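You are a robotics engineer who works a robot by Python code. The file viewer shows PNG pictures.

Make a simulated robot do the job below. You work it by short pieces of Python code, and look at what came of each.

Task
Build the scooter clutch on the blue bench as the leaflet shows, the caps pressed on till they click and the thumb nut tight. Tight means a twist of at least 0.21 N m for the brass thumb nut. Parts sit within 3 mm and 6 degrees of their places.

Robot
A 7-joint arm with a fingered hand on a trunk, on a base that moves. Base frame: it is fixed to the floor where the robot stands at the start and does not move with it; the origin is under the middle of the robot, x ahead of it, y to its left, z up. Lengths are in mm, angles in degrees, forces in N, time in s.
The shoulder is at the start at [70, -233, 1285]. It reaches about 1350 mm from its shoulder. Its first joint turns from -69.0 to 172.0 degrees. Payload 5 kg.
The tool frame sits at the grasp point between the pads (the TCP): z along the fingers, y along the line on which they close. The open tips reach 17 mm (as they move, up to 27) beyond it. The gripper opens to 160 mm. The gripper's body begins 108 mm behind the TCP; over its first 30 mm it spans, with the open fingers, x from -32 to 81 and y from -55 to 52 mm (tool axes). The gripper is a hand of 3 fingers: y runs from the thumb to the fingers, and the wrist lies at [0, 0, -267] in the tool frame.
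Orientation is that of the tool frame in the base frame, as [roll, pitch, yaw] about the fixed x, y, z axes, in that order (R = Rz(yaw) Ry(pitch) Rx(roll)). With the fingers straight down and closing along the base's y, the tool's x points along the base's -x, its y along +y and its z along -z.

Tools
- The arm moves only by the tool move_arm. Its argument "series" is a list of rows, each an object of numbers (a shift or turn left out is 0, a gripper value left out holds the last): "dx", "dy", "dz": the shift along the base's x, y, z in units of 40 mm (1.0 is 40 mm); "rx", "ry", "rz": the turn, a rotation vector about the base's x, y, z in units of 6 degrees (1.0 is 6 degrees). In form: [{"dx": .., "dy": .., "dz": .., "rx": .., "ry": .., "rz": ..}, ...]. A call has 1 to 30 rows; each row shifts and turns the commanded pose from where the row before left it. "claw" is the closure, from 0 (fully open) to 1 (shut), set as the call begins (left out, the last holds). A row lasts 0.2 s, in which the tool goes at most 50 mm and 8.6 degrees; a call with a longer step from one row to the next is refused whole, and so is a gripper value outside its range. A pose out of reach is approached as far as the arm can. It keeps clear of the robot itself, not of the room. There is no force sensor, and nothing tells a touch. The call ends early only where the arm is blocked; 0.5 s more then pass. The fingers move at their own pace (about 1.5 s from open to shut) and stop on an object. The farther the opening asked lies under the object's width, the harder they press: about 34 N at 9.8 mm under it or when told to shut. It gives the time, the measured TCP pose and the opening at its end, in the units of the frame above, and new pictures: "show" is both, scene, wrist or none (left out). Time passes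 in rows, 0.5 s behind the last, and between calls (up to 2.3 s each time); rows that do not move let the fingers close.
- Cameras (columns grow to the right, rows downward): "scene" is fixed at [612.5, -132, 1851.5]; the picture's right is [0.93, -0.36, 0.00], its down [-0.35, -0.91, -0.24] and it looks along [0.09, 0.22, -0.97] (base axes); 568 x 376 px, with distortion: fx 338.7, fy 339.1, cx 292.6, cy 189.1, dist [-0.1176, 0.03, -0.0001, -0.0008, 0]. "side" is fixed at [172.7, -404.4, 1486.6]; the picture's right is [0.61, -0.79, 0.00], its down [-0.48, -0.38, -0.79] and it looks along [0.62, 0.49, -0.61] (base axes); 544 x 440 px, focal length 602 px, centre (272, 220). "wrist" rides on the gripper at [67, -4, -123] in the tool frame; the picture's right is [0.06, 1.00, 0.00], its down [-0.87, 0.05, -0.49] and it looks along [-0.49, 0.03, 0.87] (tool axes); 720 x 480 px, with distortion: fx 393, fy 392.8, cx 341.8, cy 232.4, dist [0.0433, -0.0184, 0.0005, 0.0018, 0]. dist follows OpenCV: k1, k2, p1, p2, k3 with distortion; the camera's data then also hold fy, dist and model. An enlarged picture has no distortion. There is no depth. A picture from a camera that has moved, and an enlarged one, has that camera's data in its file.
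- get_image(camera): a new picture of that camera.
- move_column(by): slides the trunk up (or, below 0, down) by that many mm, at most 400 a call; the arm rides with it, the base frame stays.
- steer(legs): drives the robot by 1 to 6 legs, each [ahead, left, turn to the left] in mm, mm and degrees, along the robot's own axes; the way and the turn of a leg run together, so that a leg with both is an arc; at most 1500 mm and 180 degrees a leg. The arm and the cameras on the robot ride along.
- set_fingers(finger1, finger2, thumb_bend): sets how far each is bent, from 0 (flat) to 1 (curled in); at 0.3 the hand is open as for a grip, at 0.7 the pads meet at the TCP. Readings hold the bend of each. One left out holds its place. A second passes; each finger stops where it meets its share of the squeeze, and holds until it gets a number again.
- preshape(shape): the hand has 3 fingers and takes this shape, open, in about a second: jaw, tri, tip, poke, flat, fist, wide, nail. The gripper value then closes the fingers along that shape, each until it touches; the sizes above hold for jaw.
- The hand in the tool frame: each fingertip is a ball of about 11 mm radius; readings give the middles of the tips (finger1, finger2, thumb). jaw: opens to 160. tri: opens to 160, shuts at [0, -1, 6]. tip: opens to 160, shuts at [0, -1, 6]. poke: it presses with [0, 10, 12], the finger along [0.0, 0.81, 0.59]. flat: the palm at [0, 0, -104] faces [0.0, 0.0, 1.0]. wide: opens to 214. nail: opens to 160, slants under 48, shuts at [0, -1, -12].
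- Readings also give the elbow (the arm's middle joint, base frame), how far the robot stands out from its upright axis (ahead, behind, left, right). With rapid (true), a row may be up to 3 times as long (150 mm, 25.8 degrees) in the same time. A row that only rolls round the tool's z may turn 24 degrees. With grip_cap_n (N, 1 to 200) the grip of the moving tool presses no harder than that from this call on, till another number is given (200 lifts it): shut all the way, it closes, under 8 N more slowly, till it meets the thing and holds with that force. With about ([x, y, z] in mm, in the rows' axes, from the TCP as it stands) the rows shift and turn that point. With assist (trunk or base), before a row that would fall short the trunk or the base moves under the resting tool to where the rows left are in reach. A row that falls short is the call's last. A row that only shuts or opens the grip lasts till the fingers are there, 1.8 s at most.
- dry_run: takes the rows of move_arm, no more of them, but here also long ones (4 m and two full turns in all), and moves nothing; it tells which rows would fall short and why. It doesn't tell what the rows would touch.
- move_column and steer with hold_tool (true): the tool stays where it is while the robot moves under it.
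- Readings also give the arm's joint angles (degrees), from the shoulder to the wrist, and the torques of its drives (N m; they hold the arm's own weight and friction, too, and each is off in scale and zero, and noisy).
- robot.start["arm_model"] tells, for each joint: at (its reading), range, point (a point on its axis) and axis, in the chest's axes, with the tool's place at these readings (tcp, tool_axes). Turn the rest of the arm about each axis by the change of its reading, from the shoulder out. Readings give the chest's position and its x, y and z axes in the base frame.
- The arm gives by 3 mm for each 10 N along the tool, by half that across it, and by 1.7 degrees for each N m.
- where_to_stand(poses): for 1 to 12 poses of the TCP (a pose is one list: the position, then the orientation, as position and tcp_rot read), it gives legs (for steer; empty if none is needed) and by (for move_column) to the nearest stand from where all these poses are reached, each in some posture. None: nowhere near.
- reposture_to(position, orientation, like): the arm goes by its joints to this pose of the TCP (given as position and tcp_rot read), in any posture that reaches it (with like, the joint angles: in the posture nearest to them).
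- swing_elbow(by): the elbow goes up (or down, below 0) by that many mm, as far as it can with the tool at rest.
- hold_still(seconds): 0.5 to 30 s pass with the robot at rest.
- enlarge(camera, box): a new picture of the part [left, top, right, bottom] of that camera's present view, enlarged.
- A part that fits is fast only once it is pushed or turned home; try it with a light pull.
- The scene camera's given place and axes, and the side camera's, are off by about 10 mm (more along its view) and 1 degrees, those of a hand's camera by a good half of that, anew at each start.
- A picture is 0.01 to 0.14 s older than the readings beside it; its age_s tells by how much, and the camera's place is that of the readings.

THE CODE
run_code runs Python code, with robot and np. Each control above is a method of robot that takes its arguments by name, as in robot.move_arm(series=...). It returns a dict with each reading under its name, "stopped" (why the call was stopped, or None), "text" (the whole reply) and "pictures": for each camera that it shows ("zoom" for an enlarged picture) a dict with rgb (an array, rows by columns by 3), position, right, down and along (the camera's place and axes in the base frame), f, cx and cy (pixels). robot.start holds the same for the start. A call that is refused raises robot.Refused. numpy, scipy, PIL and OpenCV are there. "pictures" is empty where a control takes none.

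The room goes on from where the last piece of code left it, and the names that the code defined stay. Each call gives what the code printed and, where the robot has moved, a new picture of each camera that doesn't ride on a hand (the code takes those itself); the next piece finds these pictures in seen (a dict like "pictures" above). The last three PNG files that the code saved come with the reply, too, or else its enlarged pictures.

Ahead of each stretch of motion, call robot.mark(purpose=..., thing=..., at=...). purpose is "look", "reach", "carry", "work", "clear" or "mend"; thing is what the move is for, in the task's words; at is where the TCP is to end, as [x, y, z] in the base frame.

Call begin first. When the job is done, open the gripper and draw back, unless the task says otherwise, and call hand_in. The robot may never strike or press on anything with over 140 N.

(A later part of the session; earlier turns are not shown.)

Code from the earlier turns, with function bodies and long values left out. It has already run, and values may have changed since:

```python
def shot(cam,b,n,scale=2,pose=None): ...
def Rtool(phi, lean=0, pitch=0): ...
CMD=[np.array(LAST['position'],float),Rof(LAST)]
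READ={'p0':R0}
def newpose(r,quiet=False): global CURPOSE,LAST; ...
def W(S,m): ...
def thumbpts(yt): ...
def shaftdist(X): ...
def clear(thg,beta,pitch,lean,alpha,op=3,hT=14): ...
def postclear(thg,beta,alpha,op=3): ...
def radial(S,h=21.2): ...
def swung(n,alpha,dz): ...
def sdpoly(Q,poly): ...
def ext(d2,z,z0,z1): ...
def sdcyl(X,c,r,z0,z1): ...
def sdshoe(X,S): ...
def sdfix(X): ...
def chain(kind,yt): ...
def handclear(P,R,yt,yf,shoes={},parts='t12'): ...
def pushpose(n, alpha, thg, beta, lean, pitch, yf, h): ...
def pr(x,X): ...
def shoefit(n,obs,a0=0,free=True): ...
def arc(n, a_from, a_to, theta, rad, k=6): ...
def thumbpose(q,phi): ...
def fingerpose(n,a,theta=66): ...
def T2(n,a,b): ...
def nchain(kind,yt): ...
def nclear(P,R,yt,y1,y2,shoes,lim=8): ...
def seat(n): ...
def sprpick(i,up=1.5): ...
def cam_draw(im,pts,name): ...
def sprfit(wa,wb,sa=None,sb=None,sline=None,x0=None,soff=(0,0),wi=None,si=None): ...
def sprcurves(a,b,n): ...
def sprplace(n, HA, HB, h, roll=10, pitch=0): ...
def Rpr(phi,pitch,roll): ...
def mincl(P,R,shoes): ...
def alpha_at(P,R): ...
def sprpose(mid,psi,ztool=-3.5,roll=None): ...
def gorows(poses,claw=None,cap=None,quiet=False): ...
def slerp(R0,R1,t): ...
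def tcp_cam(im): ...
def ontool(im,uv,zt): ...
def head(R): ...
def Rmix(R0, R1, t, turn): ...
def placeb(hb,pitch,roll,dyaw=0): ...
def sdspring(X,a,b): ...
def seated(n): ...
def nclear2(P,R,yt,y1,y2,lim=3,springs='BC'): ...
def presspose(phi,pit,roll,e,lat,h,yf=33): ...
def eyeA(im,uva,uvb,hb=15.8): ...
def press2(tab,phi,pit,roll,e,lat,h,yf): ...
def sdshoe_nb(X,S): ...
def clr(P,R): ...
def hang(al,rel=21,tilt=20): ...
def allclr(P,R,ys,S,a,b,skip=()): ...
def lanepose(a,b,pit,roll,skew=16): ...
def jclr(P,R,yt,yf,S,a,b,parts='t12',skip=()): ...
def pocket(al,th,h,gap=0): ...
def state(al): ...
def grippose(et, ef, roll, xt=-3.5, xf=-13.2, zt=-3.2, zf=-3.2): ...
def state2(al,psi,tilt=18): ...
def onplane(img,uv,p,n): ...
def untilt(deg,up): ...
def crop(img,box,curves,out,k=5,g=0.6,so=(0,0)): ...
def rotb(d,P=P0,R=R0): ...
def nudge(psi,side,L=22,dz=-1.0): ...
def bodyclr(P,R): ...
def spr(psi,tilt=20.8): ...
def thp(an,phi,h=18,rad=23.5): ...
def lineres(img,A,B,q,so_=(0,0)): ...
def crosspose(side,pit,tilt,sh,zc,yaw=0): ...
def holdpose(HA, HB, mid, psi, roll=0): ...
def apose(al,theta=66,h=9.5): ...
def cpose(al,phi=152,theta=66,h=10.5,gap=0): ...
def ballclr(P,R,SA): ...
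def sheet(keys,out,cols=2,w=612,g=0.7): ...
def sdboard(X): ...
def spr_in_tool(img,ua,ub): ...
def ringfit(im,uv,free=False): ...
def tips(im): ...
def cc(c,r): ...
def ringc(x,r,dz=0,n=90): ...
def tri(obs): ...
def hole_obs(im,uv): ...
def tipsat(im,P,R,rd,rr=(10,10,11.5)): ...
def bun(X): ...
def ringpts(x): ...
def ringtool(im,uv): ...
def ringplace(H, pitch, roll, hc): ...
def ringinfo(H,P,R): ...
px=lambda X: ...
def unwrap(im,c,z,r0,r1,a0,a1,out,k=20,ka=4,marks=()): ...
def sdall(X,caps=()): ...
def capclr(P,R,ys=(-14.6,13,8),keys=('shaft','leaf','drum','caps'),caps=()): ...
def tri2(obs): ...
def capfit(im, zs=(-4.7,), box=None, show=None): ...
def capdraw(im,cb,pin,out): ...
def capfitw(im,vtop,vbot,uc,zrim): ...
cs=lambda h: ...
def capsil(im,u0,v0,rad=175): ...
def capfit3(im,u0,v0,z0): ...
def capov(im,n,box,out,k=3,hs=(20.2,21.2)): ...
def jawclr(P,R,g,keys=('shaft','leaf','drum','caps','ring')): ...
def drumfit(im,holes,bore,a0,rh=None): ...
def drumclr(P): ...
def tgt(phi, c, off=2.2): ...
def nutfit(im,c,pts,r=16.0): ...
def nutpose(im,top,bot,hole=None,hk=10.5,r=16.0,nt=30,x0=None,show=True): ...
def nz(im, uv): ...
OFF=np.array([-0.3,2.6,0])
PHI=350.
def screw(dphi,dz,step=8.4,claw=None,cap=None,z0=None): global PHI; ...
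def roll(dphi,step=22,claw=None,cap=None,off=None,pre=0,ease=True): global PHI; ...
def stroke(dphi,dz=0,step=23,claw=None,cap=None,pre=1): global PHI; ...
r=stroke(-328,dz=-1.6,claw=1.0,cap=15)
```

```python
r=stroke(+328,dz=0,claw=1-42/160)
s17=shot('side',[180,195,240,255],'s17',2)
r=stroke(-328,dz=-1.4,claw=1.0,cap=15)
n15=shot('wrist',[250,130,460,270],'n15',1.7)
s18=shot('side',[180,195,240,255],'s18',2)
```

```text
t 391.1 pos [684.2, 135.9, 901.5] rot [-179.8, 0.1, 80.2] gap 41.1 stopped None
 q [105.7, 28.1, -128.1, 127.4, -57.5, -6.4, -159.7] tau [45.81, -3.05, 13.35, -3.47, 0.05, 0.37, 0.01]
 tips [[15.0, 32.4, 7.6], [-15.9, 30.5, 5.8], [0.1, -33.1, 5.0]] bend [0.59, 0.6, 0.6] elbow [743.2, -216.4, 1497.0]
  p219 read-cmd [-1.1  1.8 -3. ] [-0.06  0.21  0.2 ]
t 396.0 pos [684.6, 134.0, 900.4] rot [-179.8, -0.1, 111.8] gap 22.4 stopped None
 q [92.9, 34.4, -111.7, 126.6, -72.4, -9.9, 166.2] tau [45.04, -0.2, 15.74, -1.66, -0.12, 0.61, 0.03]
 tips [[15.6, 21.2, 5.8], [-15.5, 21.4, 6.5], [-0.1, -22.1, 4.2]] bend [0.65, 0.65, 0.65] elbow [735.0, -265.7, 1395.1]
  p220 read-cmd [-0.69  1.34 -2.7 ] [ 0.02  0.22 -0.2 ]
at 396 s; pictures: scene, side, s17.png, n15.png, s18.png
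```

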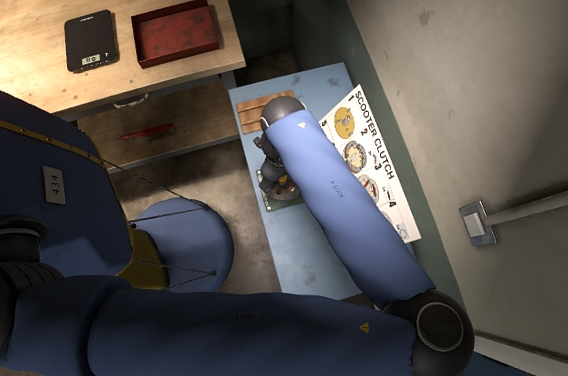

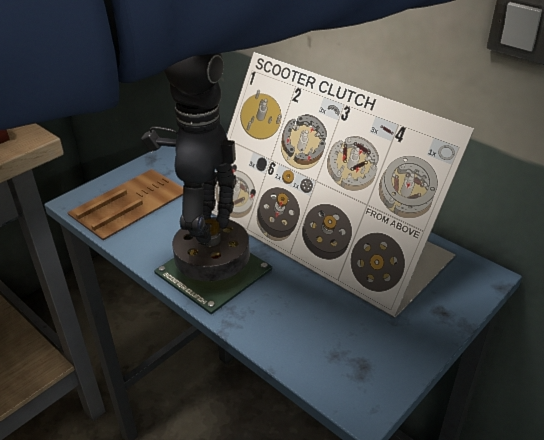

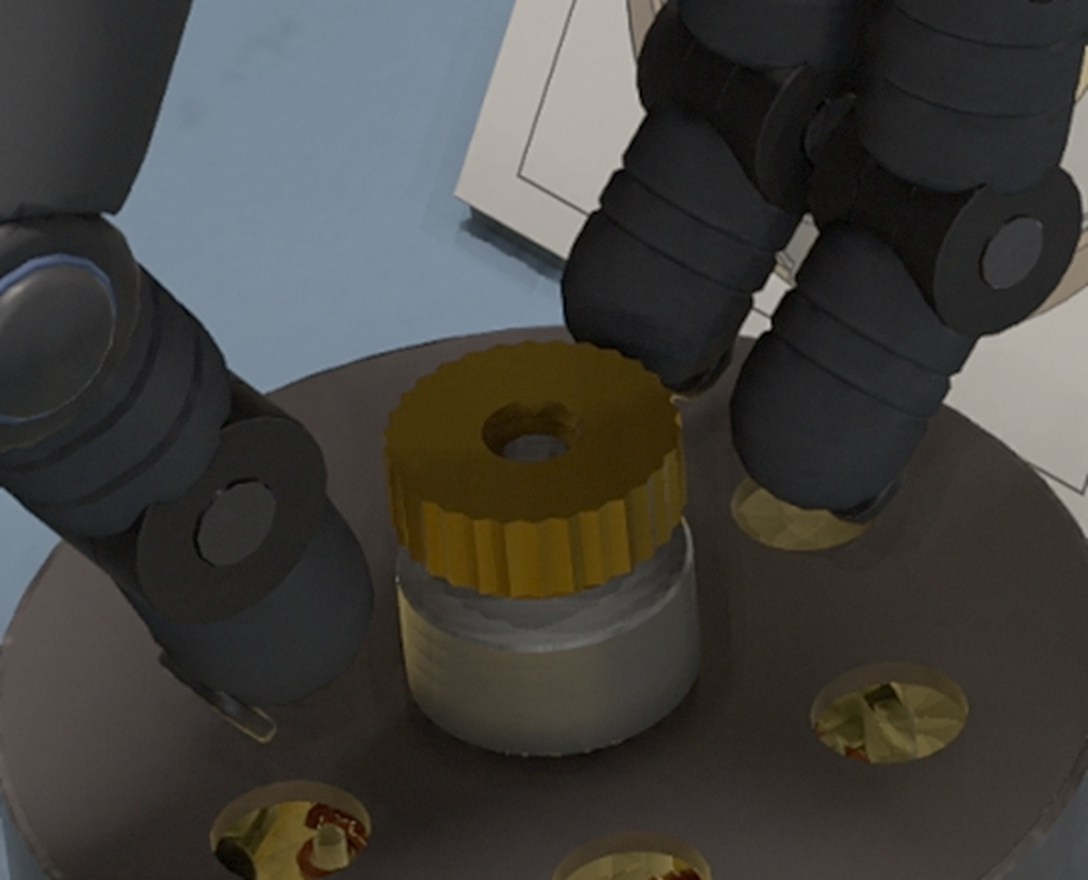

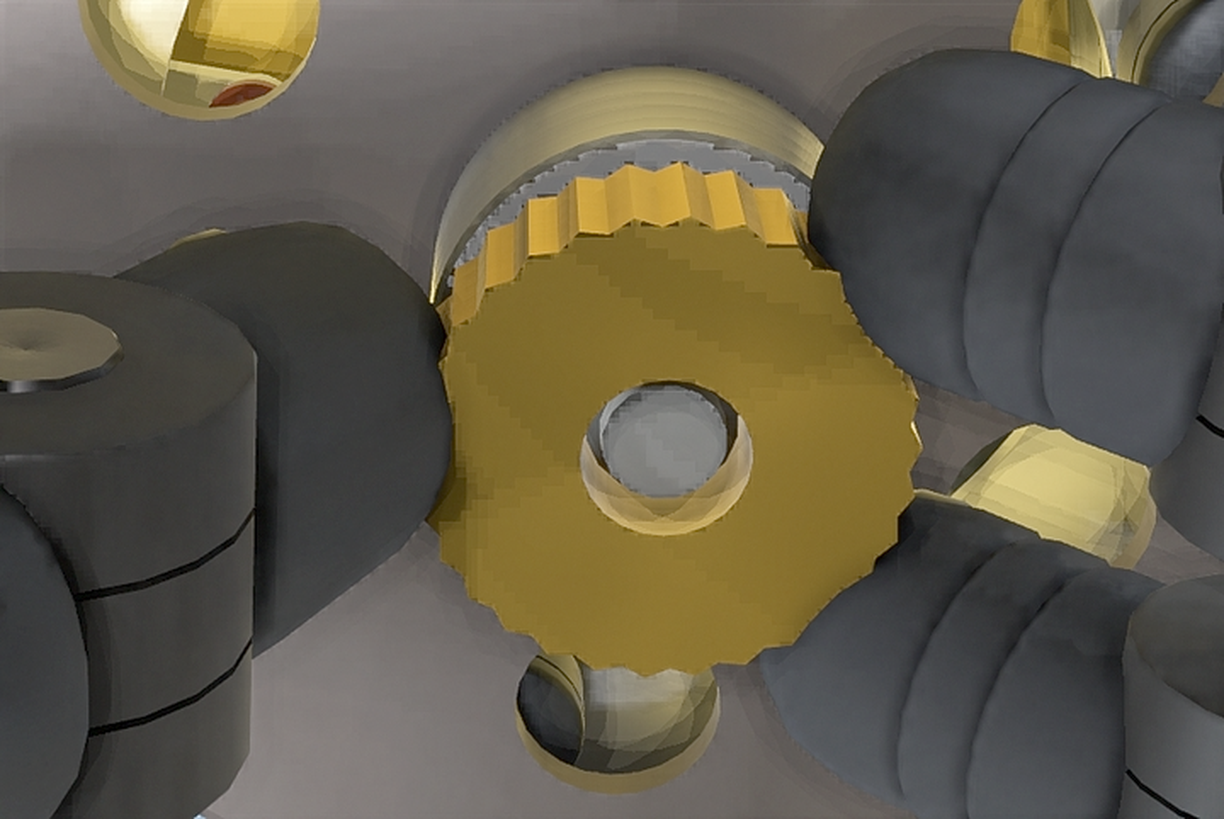

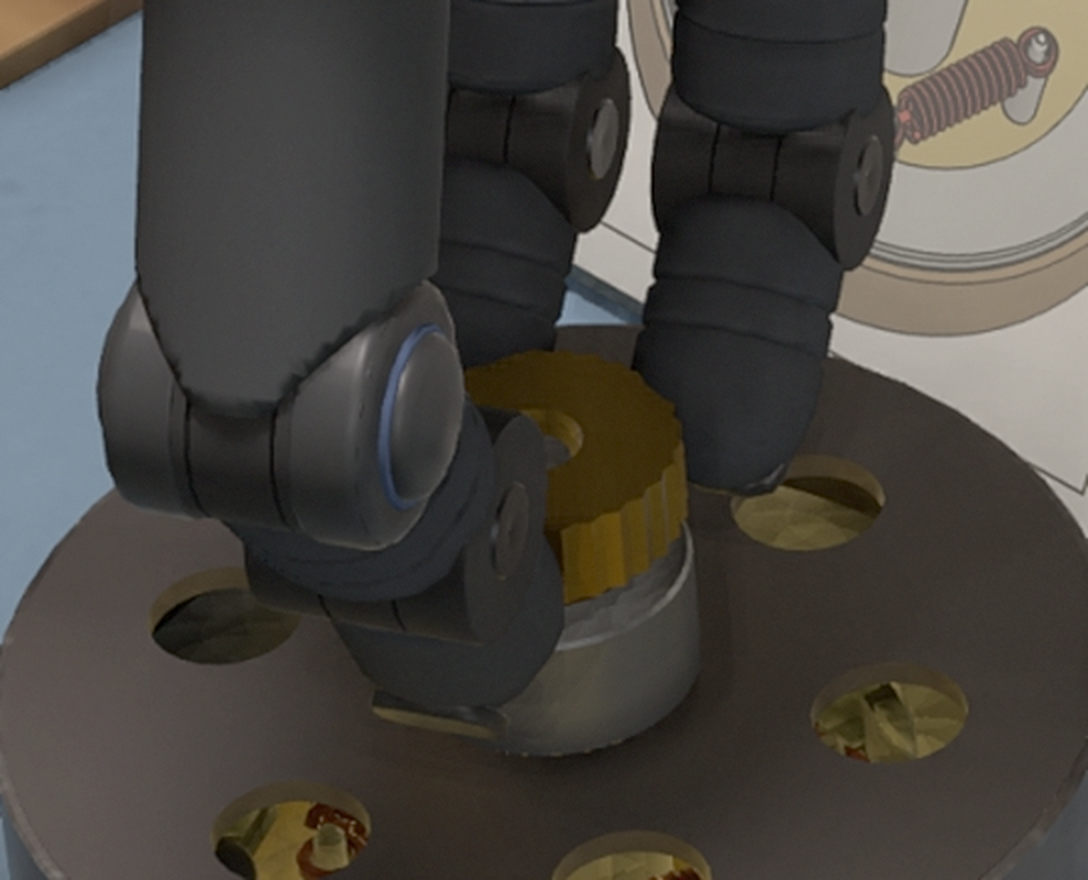

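```python
print(nz('s17',(532,431)))
r=stroke(+328,dz=0.4,claw=1-42/160)
s19=shot('side',[195,215,225,250],'s19',2)
n16=shot('wrist',[300,140,420,240],'n16',1.7)
```

```text
(np.float64(901.75), np.float64(0.6))
t 400.8 pos [684.7, 135.3, 902.2] rot [-179.6, 0.0, 80.3] gap 41.3 stopped None
 q [105.6, 27.9, -128.7, 127.1, -56.7, -6.5, -160.1] tau [46.52, -1.96, 13.63, -3.0, 0.04, 0.38, 0.03]
 tips [[15.0, 32.0, 5.8], [-14.9, 30.9, 6.1], [-0.4, -33.1, 5.2]] bend [0.6, 0.6, 0.6] elbow [743.2, -210.8, 1501.9]
  p221 read-cmd [-0.6  1.2 -1.3] [0.07 0.39 0.3 ]
at 401 s; pictures: scene, side, s19.png, n16.png
```

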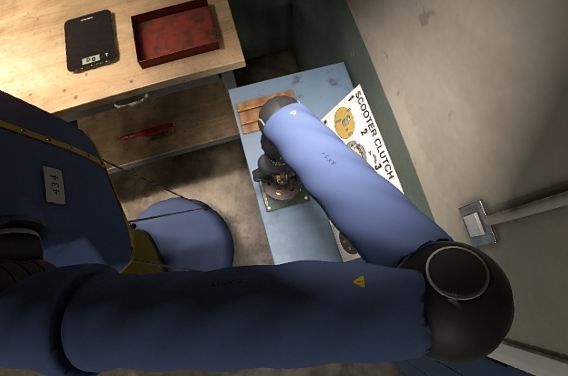

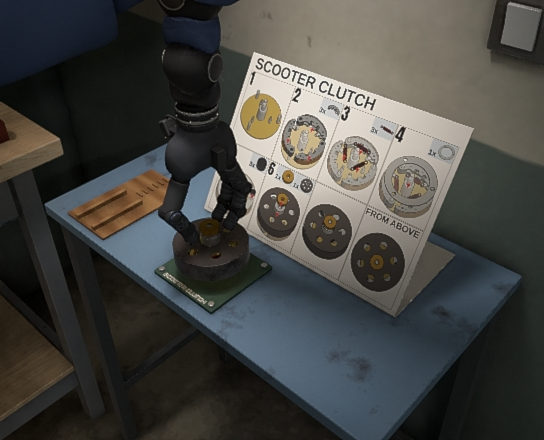

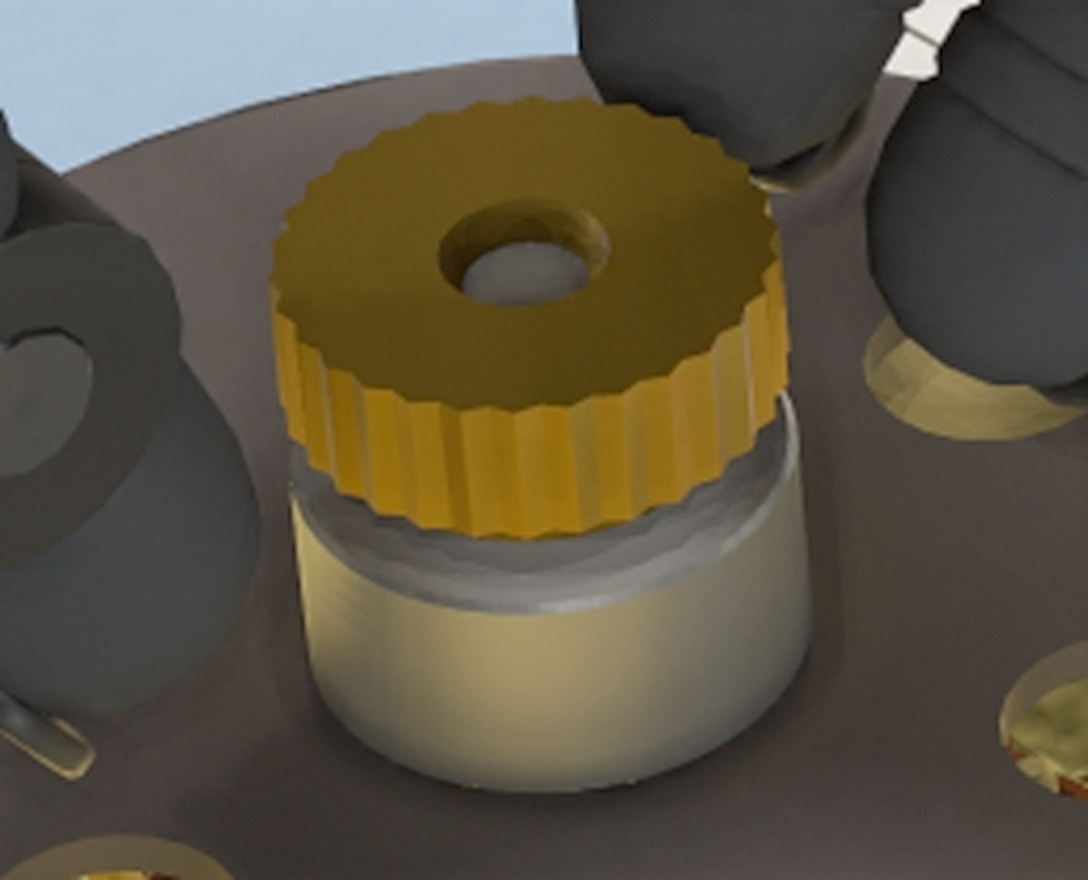

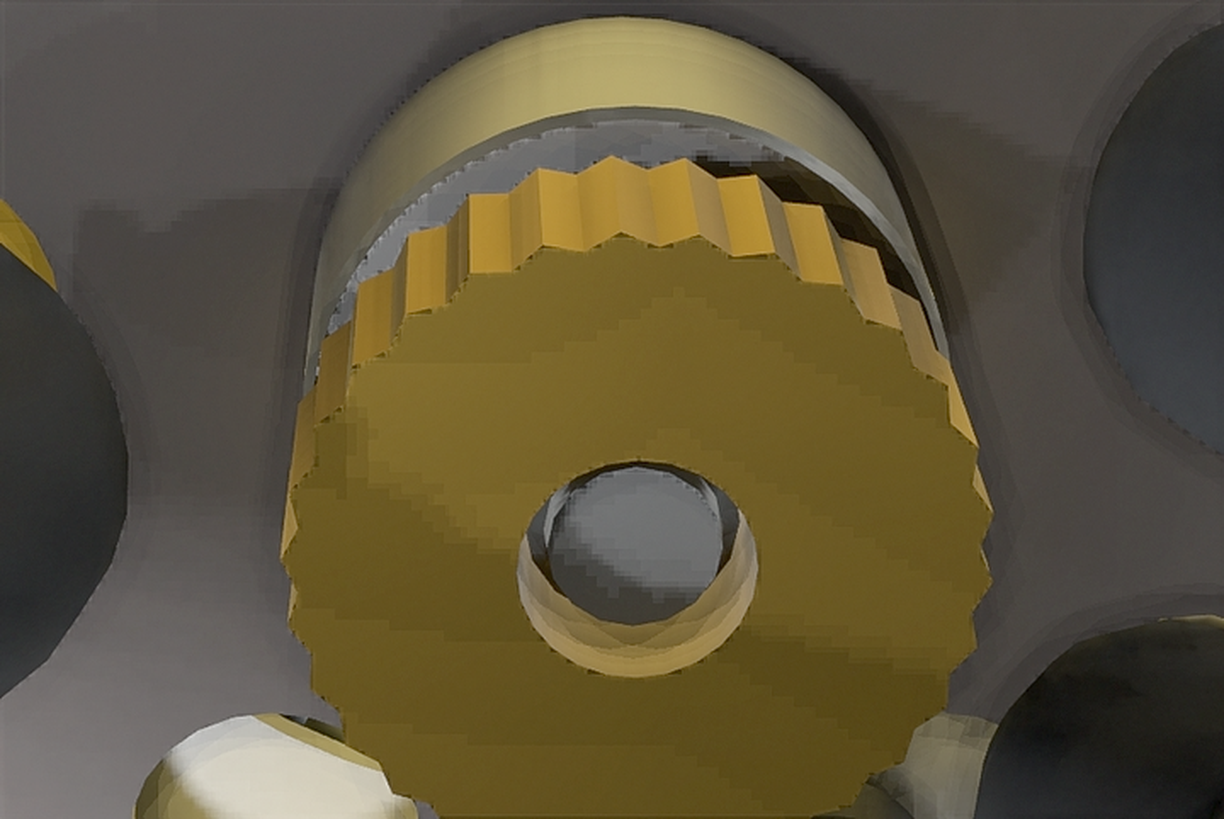

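```python
print(nz('s19',(524,252)))
r=stroke(-328,dz=-1.4,claw=1.0,cap=15,step=20)
n17=shot('wrist',[300,140,420,240],'n17',1.7)
s20=shot('side',[180,195,240,255],'s20',2)
```

```text
(np.float64(900.55), np.float64(2.1))
t 406.1 pos [685.4, 134.6, 898.9] rot [-179.8, -0.1, 112.1] gap 21.8 stopped None
 q [92.5, 34.3, -111.8, 126.3, -72.3, -10.2, 165.7] tau [45.98, -0.76, 15.89, -3.39, 0.5, -0.08, 0.0]
 tips [[14.9, 21.0, 6.4], [-15.3, 21.9, 5.7], [-0.6, -21.6, 4.2]] bend [0.65, 0.65, 0.65] elbow [737.1, -263.2, 1396.0]
  p222 read-cmd [ 0.11  1.94 -3.2 ] [0.02 0.22 0.1 ]
at 406 s; pictures: scene, side, n17.png, s20.png
```

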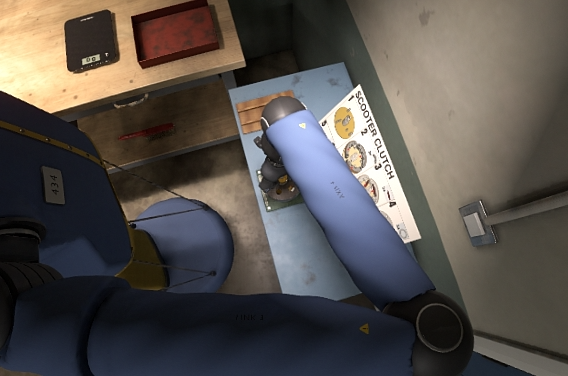

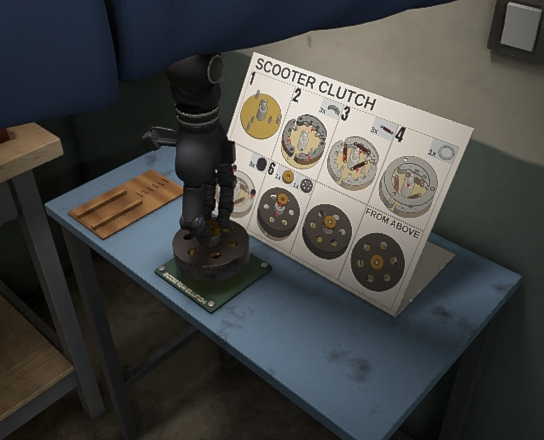

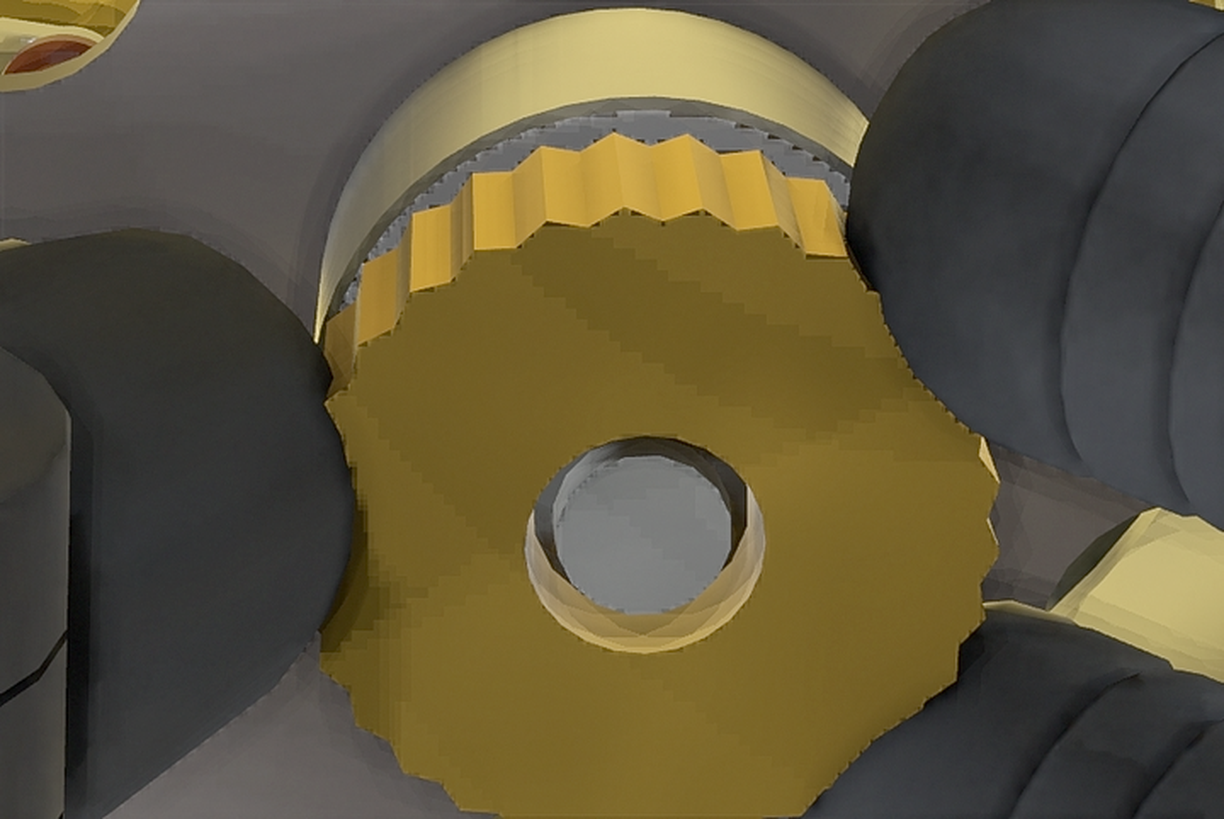

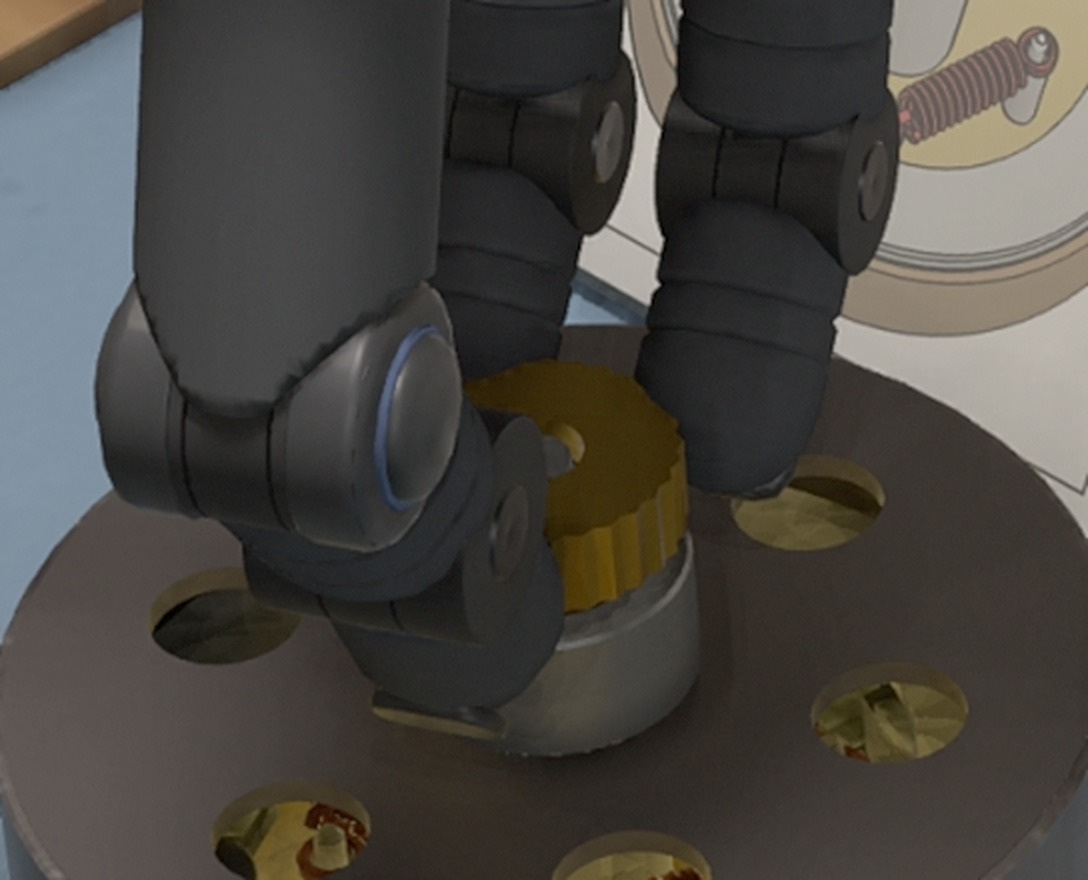

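```python
r=stroke(+328,dz=-0.5,claw=1-42/160)
s21=shot('side',[195,215,225,250],'s21',2)
n18=shot('wrist',[300,140,420,240],'n18',1.7)
r=stroke(-90,dz=-0.4,claw=1.0,cap=18,step=15)
n19=shot('wrist',[300,140,420,240],'n19',1.7)
```

```text
t 411.0 pos [683.8, 135.0, 898.8] rot [-179.9, -0.1, 80.3] gap 41.0 stopped None
 q [105.3, 28.0, -128.5, 127.3, -57.0, -7.0, -159.9] tau [45.08, -2.61, 14.21, -3.38, 0.13, 0.33, 0.02]
 tips [[15.1, 30.9, 6.2], [-15.2, 31.3, 6.7], [0.1, -32.9, 5.1]] bend [0.6, 0.6, 0.6] elbow [741.9, -210.9, 1496.7]
  p223 read-cmd [-1.5  0.9 -2.8] [0.12 0.08 0.3 ]
t 414.1 pos [687.0, 136.0, 898.7] rot [-179.8, 0.1, -9.9] gap 20.7 stopped None
 q [101.3, 30.4, -123.0, 126.5, -62.0, -7.7, -71.1] tau [47.72, -2.42, 14.73, -4.29, -0.67, -0.09, 0.08]
 tips [[14.0, 20.8, 6.1], [-16.1, 20.6, 7.2], [-0.3, -22.3, 5.5]] bend [0.65, 0.65, 0.65] elbow [745.5, -229.1, 1464.0]
  p224 read-cmd [-1.56  0.14 -2.5 ] [0.21 0.06 0.1 ]
at 414 s; pictures: scene, side, s21.png, n18.png, n19.png
```

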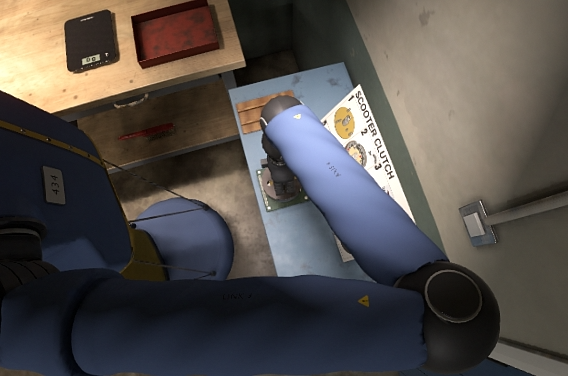

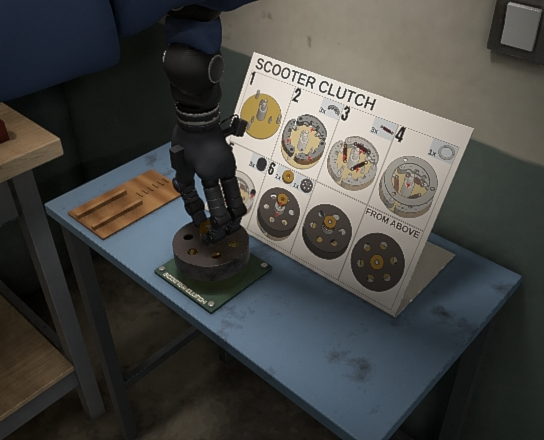

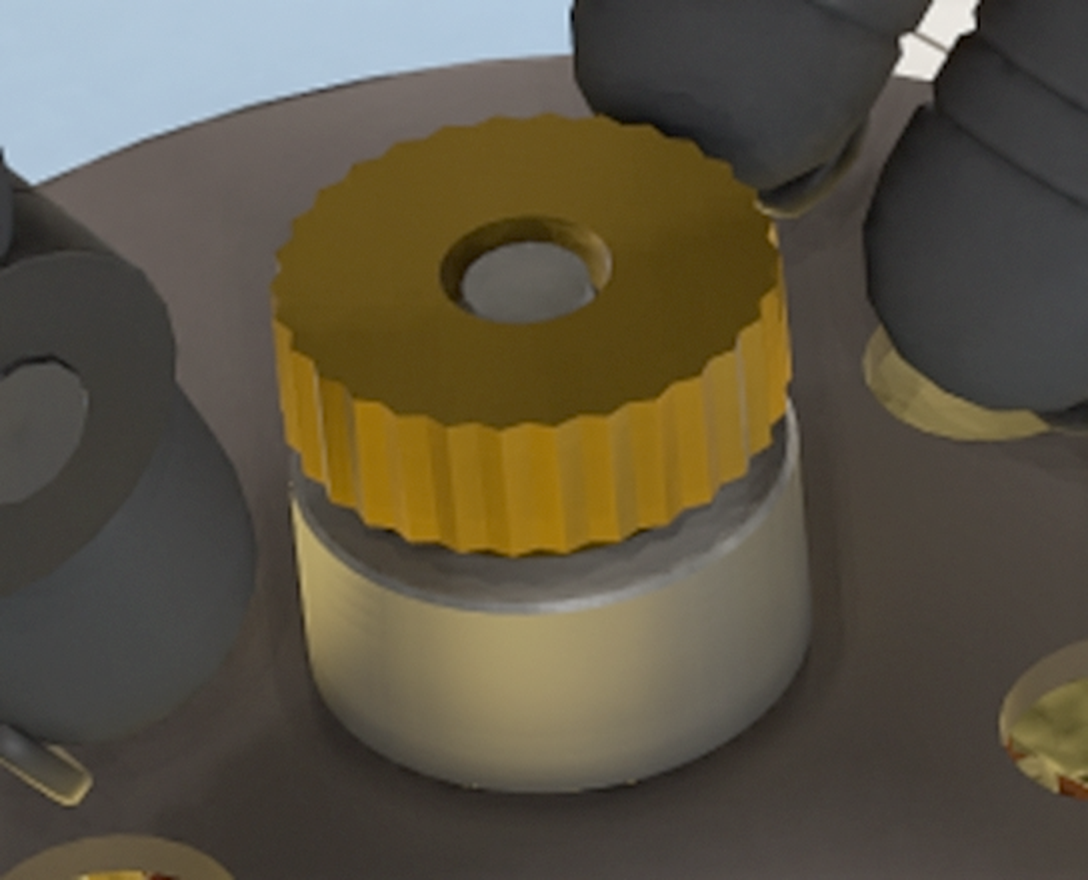

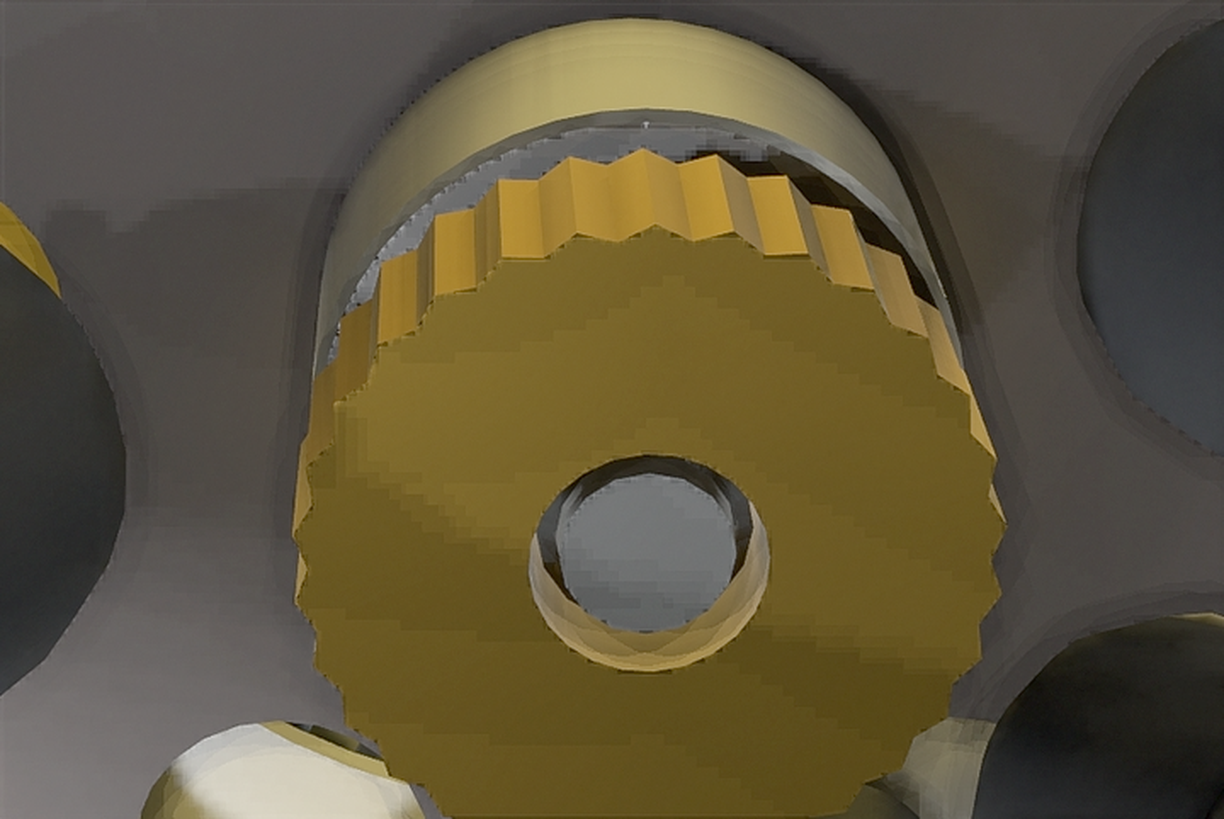

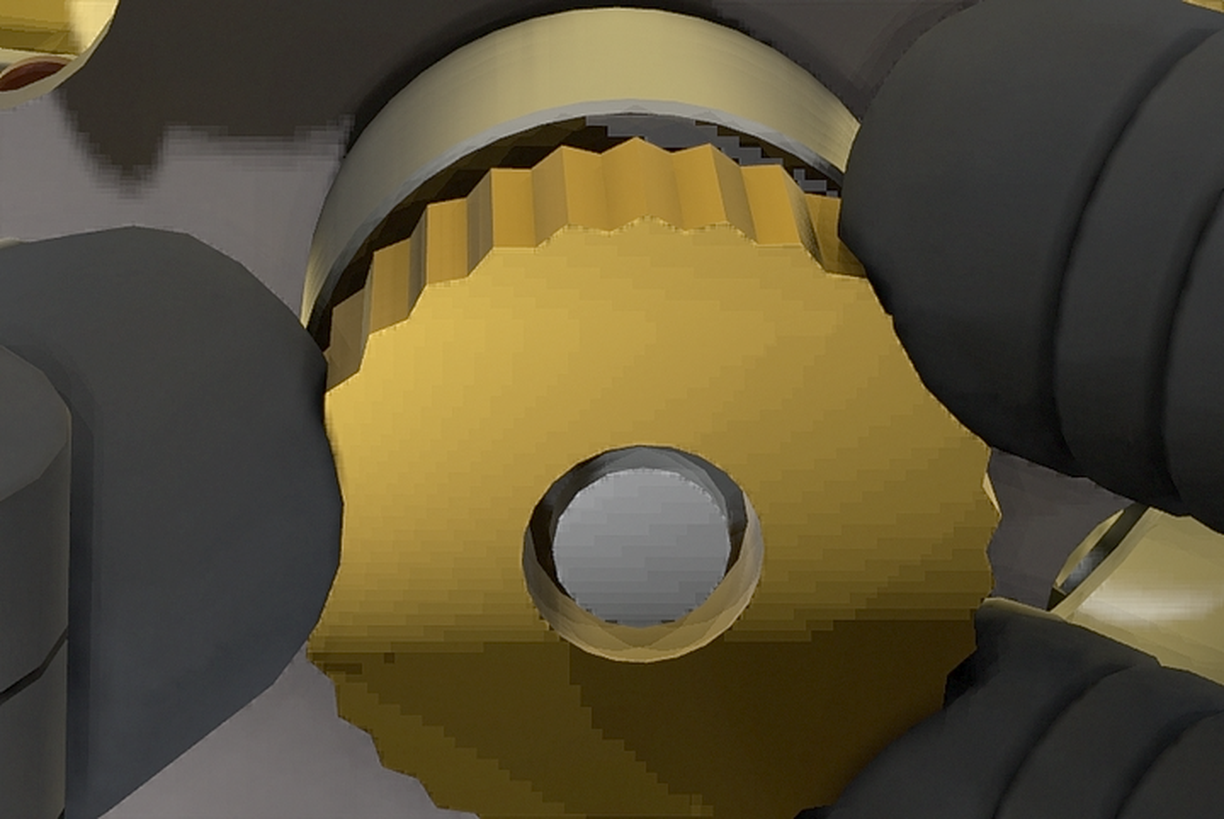

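```python
r=stroke(-45,dz=-0.2,step=15,pre=0)
n20=shot('wrist',[300,140,420,240],'n20',1.7)
s22=shot('side',[180,195,240,255],'s22',2)
```

```text
t 415.4 pos [690.3, 135.2, 899.4] rot [180.0, 0.3, -54.8] gap 20.5 stopped None
 q [99.9, 31.4, -120.8, 126.4, -64.1, -7.9, -26.6] tau [45.52, -2.37, 13.97, -2.97, -0.48, 0.58, 0.01]
 tips [[14.0, 20.8, 6.1], [-16.1, 20.6, 7.2], [-0.3, -22.3, 5.5]] bend [0.65, 0.65, 0.65] elbow [741.9, -237.6, 1451.7]
  p225 read-cmd [ 0.19  0.6  -1.6 ] [0.25 0.17 0.2 ]
at 415 s; pictures: scene, side, n20.png, s22.png
```

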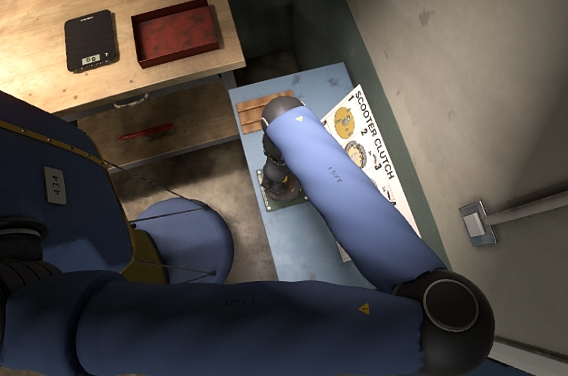

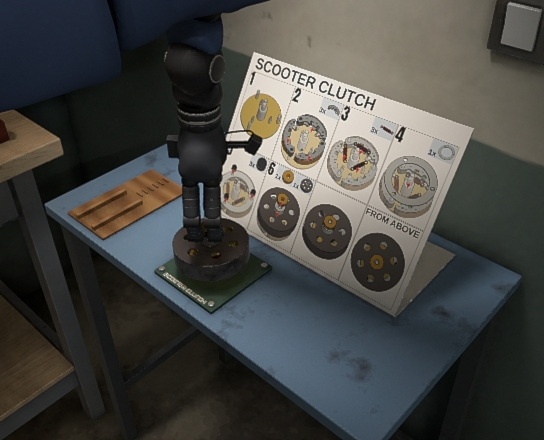

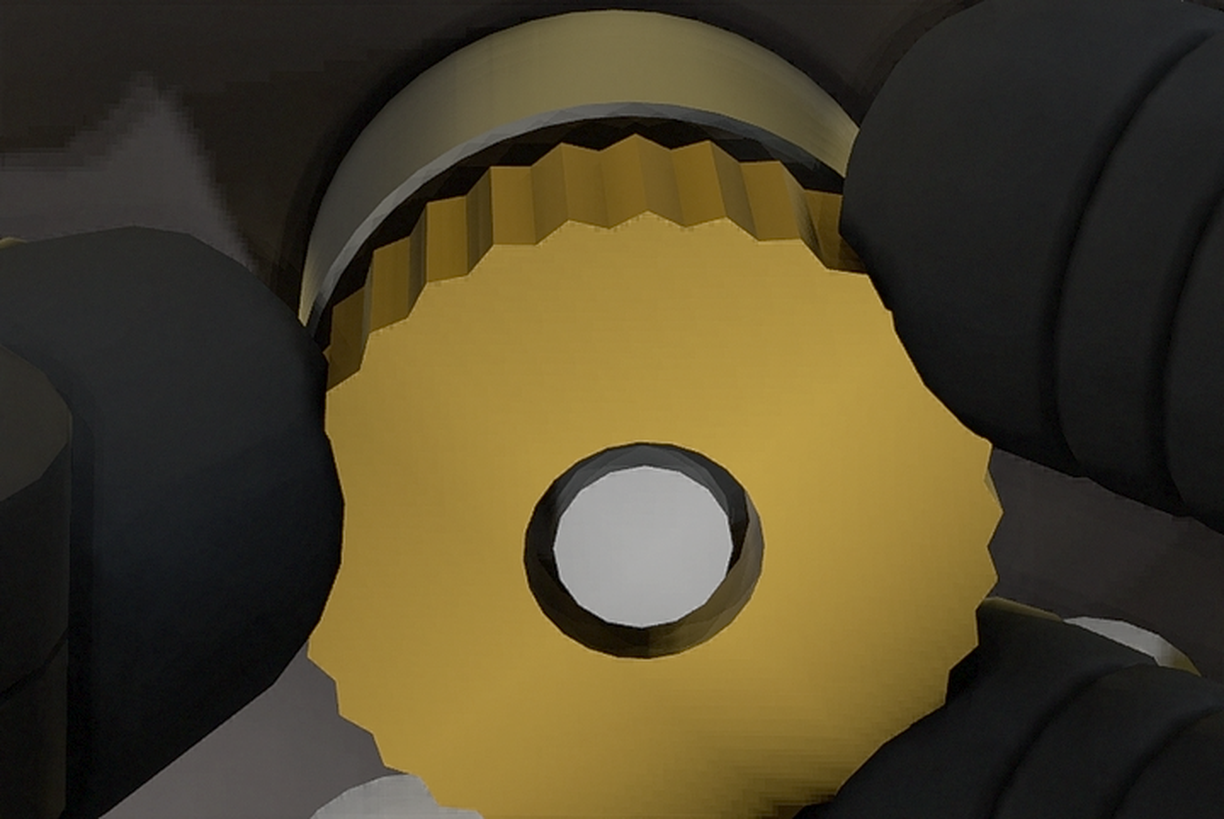

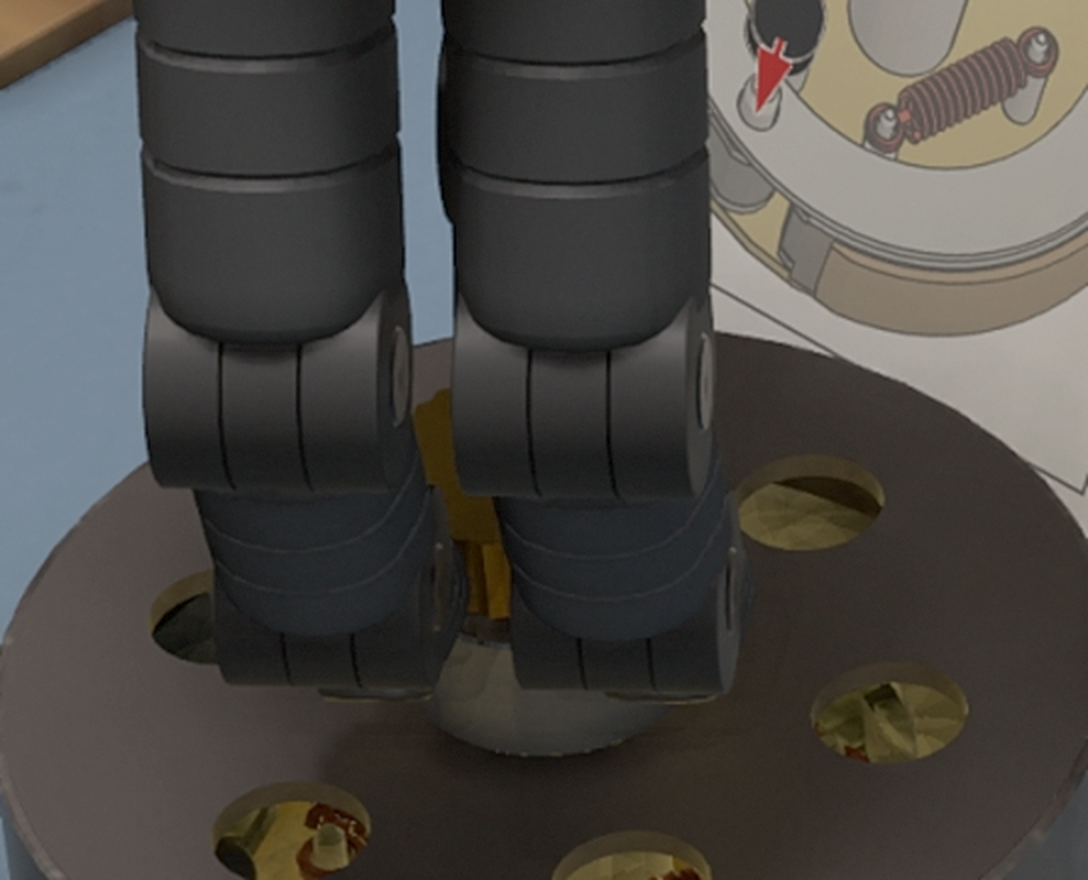

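```python
r=stroke(-45,dz=-0.2,step=15,pre=0)
n21=shot('wrist',[300,140,420,240],'n21',1.7)
s23=shot('side',[180,195,240,255],'s23',2)
```

```text
t 416.5 pos [690.1, 133.6, 897.9] rot [179.9, 0.4, -99.9] gap 20.4 stopped None
 q [97.9, 32.6, -118.5, 126.3, -66.1, -8.8, 17.8] tau [43.58, -2.18, 13.75, -2.32, -0.21, 0.88, 0.2]
 tips [[14.0, 20.8, 6.1], [-16.1, 20.6, 7.2], [-0.3, -22.3, 5.5]] bend [0.65, 0.65, 0.65] elbow [737.0, -251.4, 1437.9]
  p226 read-cmd [-0.22  0.99 -2.9 ] [0.41 0.03 0.1 ]
at 416 s; pictures: scene, side, n21.png, s23.png
```

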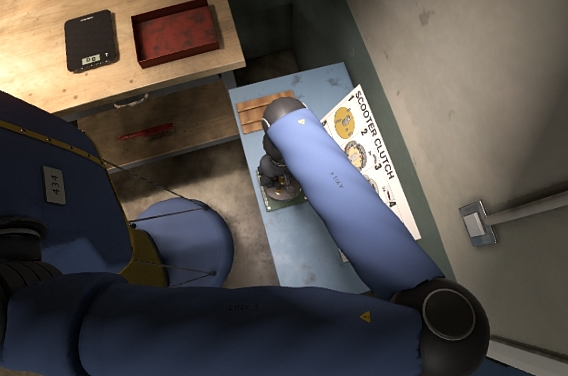

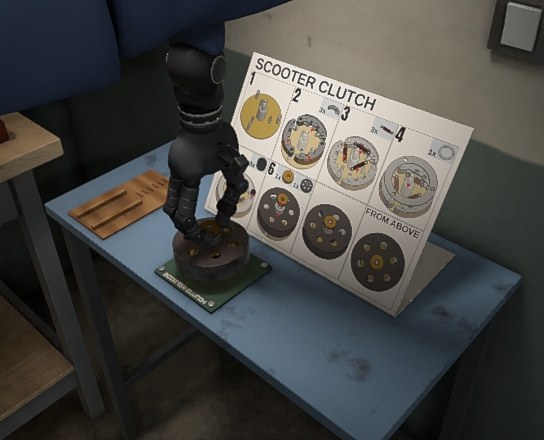

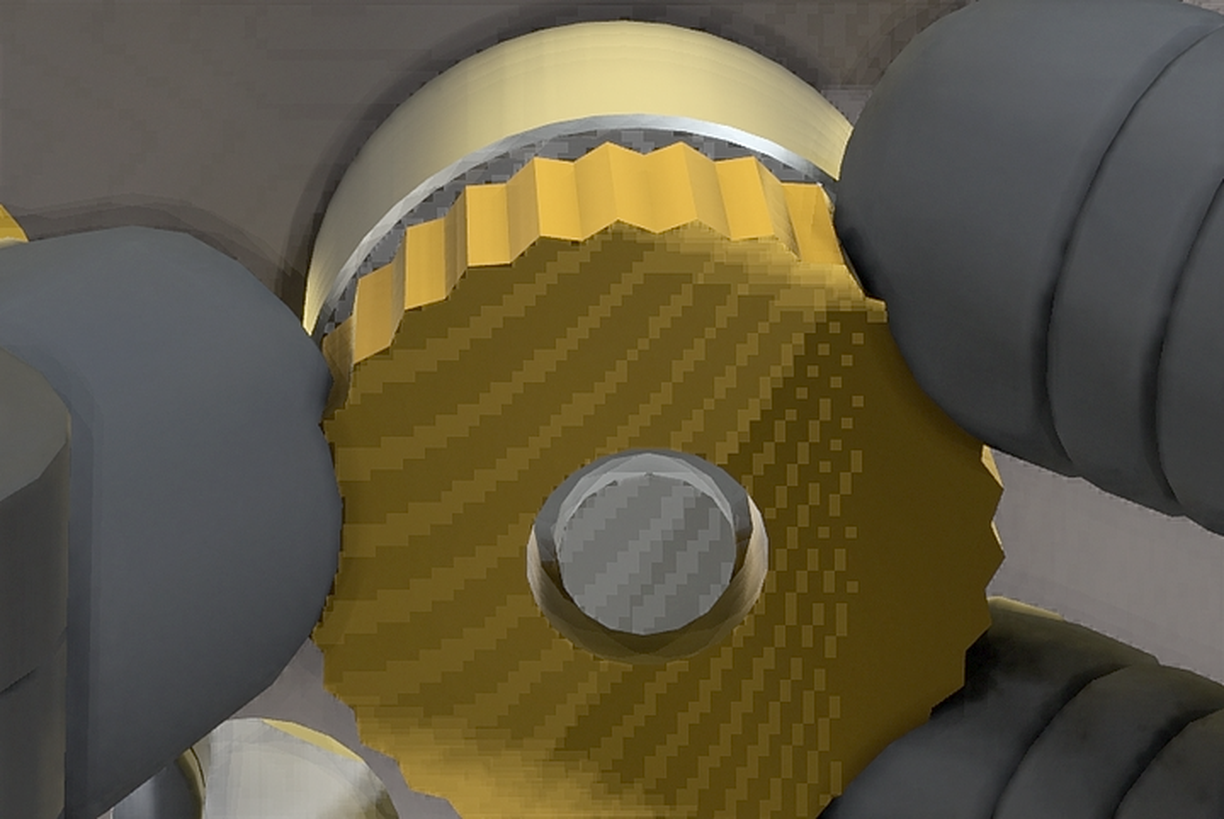

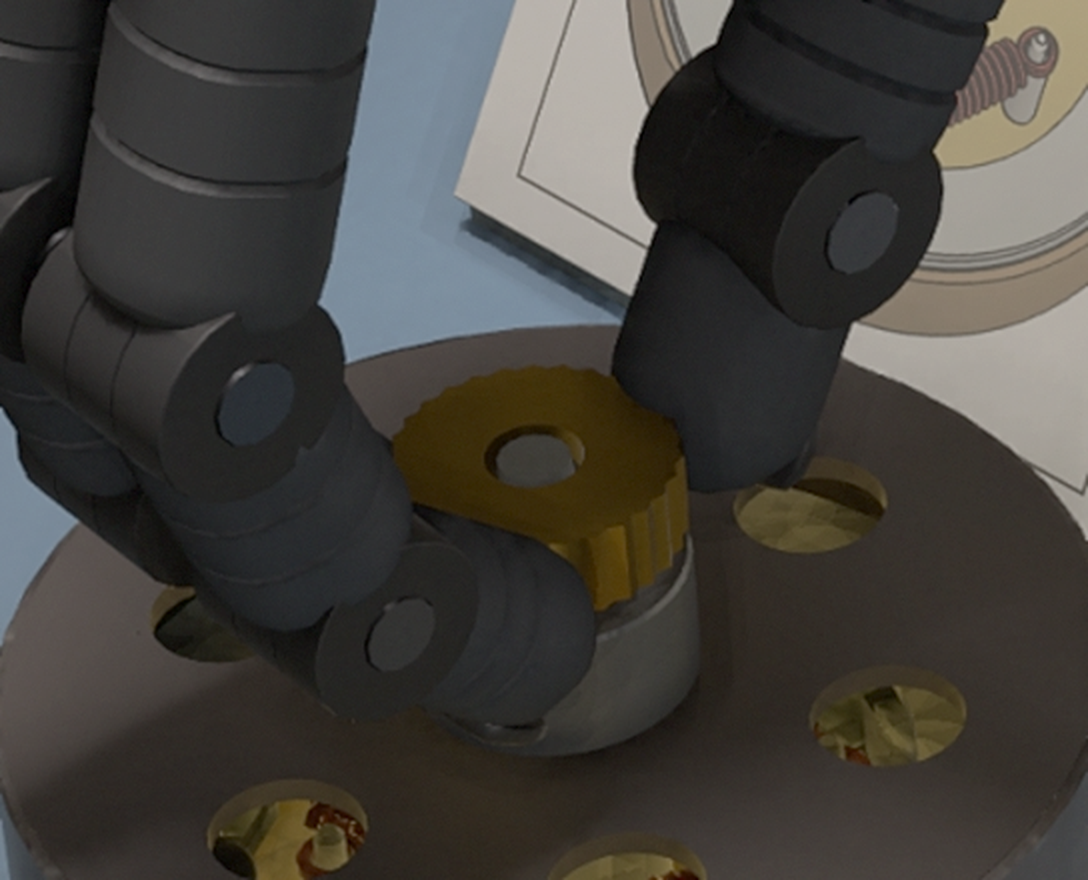

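```python
t=[]
for i in range(8):
    g=robot.get_image(camera='side')
    if 'joint torques' in g: t.append(g['joint torques'][6])
print(t, [k for k in g if k!='pictures'])
base=[READ[k]['joint torques'][6] for k in READ if k.startswith('p') and k[1:].isdigit() and int(k[1:]) in range(198,226)]
print(np.mean(base),np.std(base))
```

```text
[] ['stopped', 'text', 'taken']
0.03357142857142857 0.04401414429429685
at 416 s; pictures: none, as the robot has not moved
```

```python
def turn(dphi,n,claw=None,cap=None,pre=0):
    global PHI
    rows=[{'rz':0.0}]*pre+[{'rz':float(dphi/n/6)}]*n
    ab=CMD[1]@OFF
    kw=dict(series=rows,about=[float(v) for v in ab])
    if claw is not None: kw['claw']=claw
    if cap is not None: kw['grip_cap_n']=cap
    r=robot.move_arm(**kw)
    PHI+=dphi
    R=Rtool(PHI); CMD[0]=CMD[0]+ab-R@OFF; CMD[1]=R
    newpose(r); return r
r=turn(-20,3,claw=1.0,cap=32,pre=1)
n22=shot('wrist',[300,140,420,240],'n22',1.7)
s24=shot('side',[180,195,240,255],'s24',2)
```

```text
t 417.6 pos [688.9, 129.4, 898.8] rot [179.9, 0.1, -119.6] gap 20.9 stopped None
 q [97.4, 32.9, -117.8, 126.5, -67.1, -8.9, 37.5] tau [47.82, -4.36, 18.43, -4.46, 2.18, -0.12, 0.33]
 tips [[15.2, 16.6, 4.6], [-15.0, 22.0, 6.0], [-0.7, -21.1, 3.2]] bend [0.67, 0.64, 0.65] elbow [739.3, -251.6, 1429.6]
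  p227 read-cmd [-1.01 -2.39 -2.  ] [0.14 0.04 0.4 ]
at 418 s; pictures: scene, side, n22.png, s24.png
```

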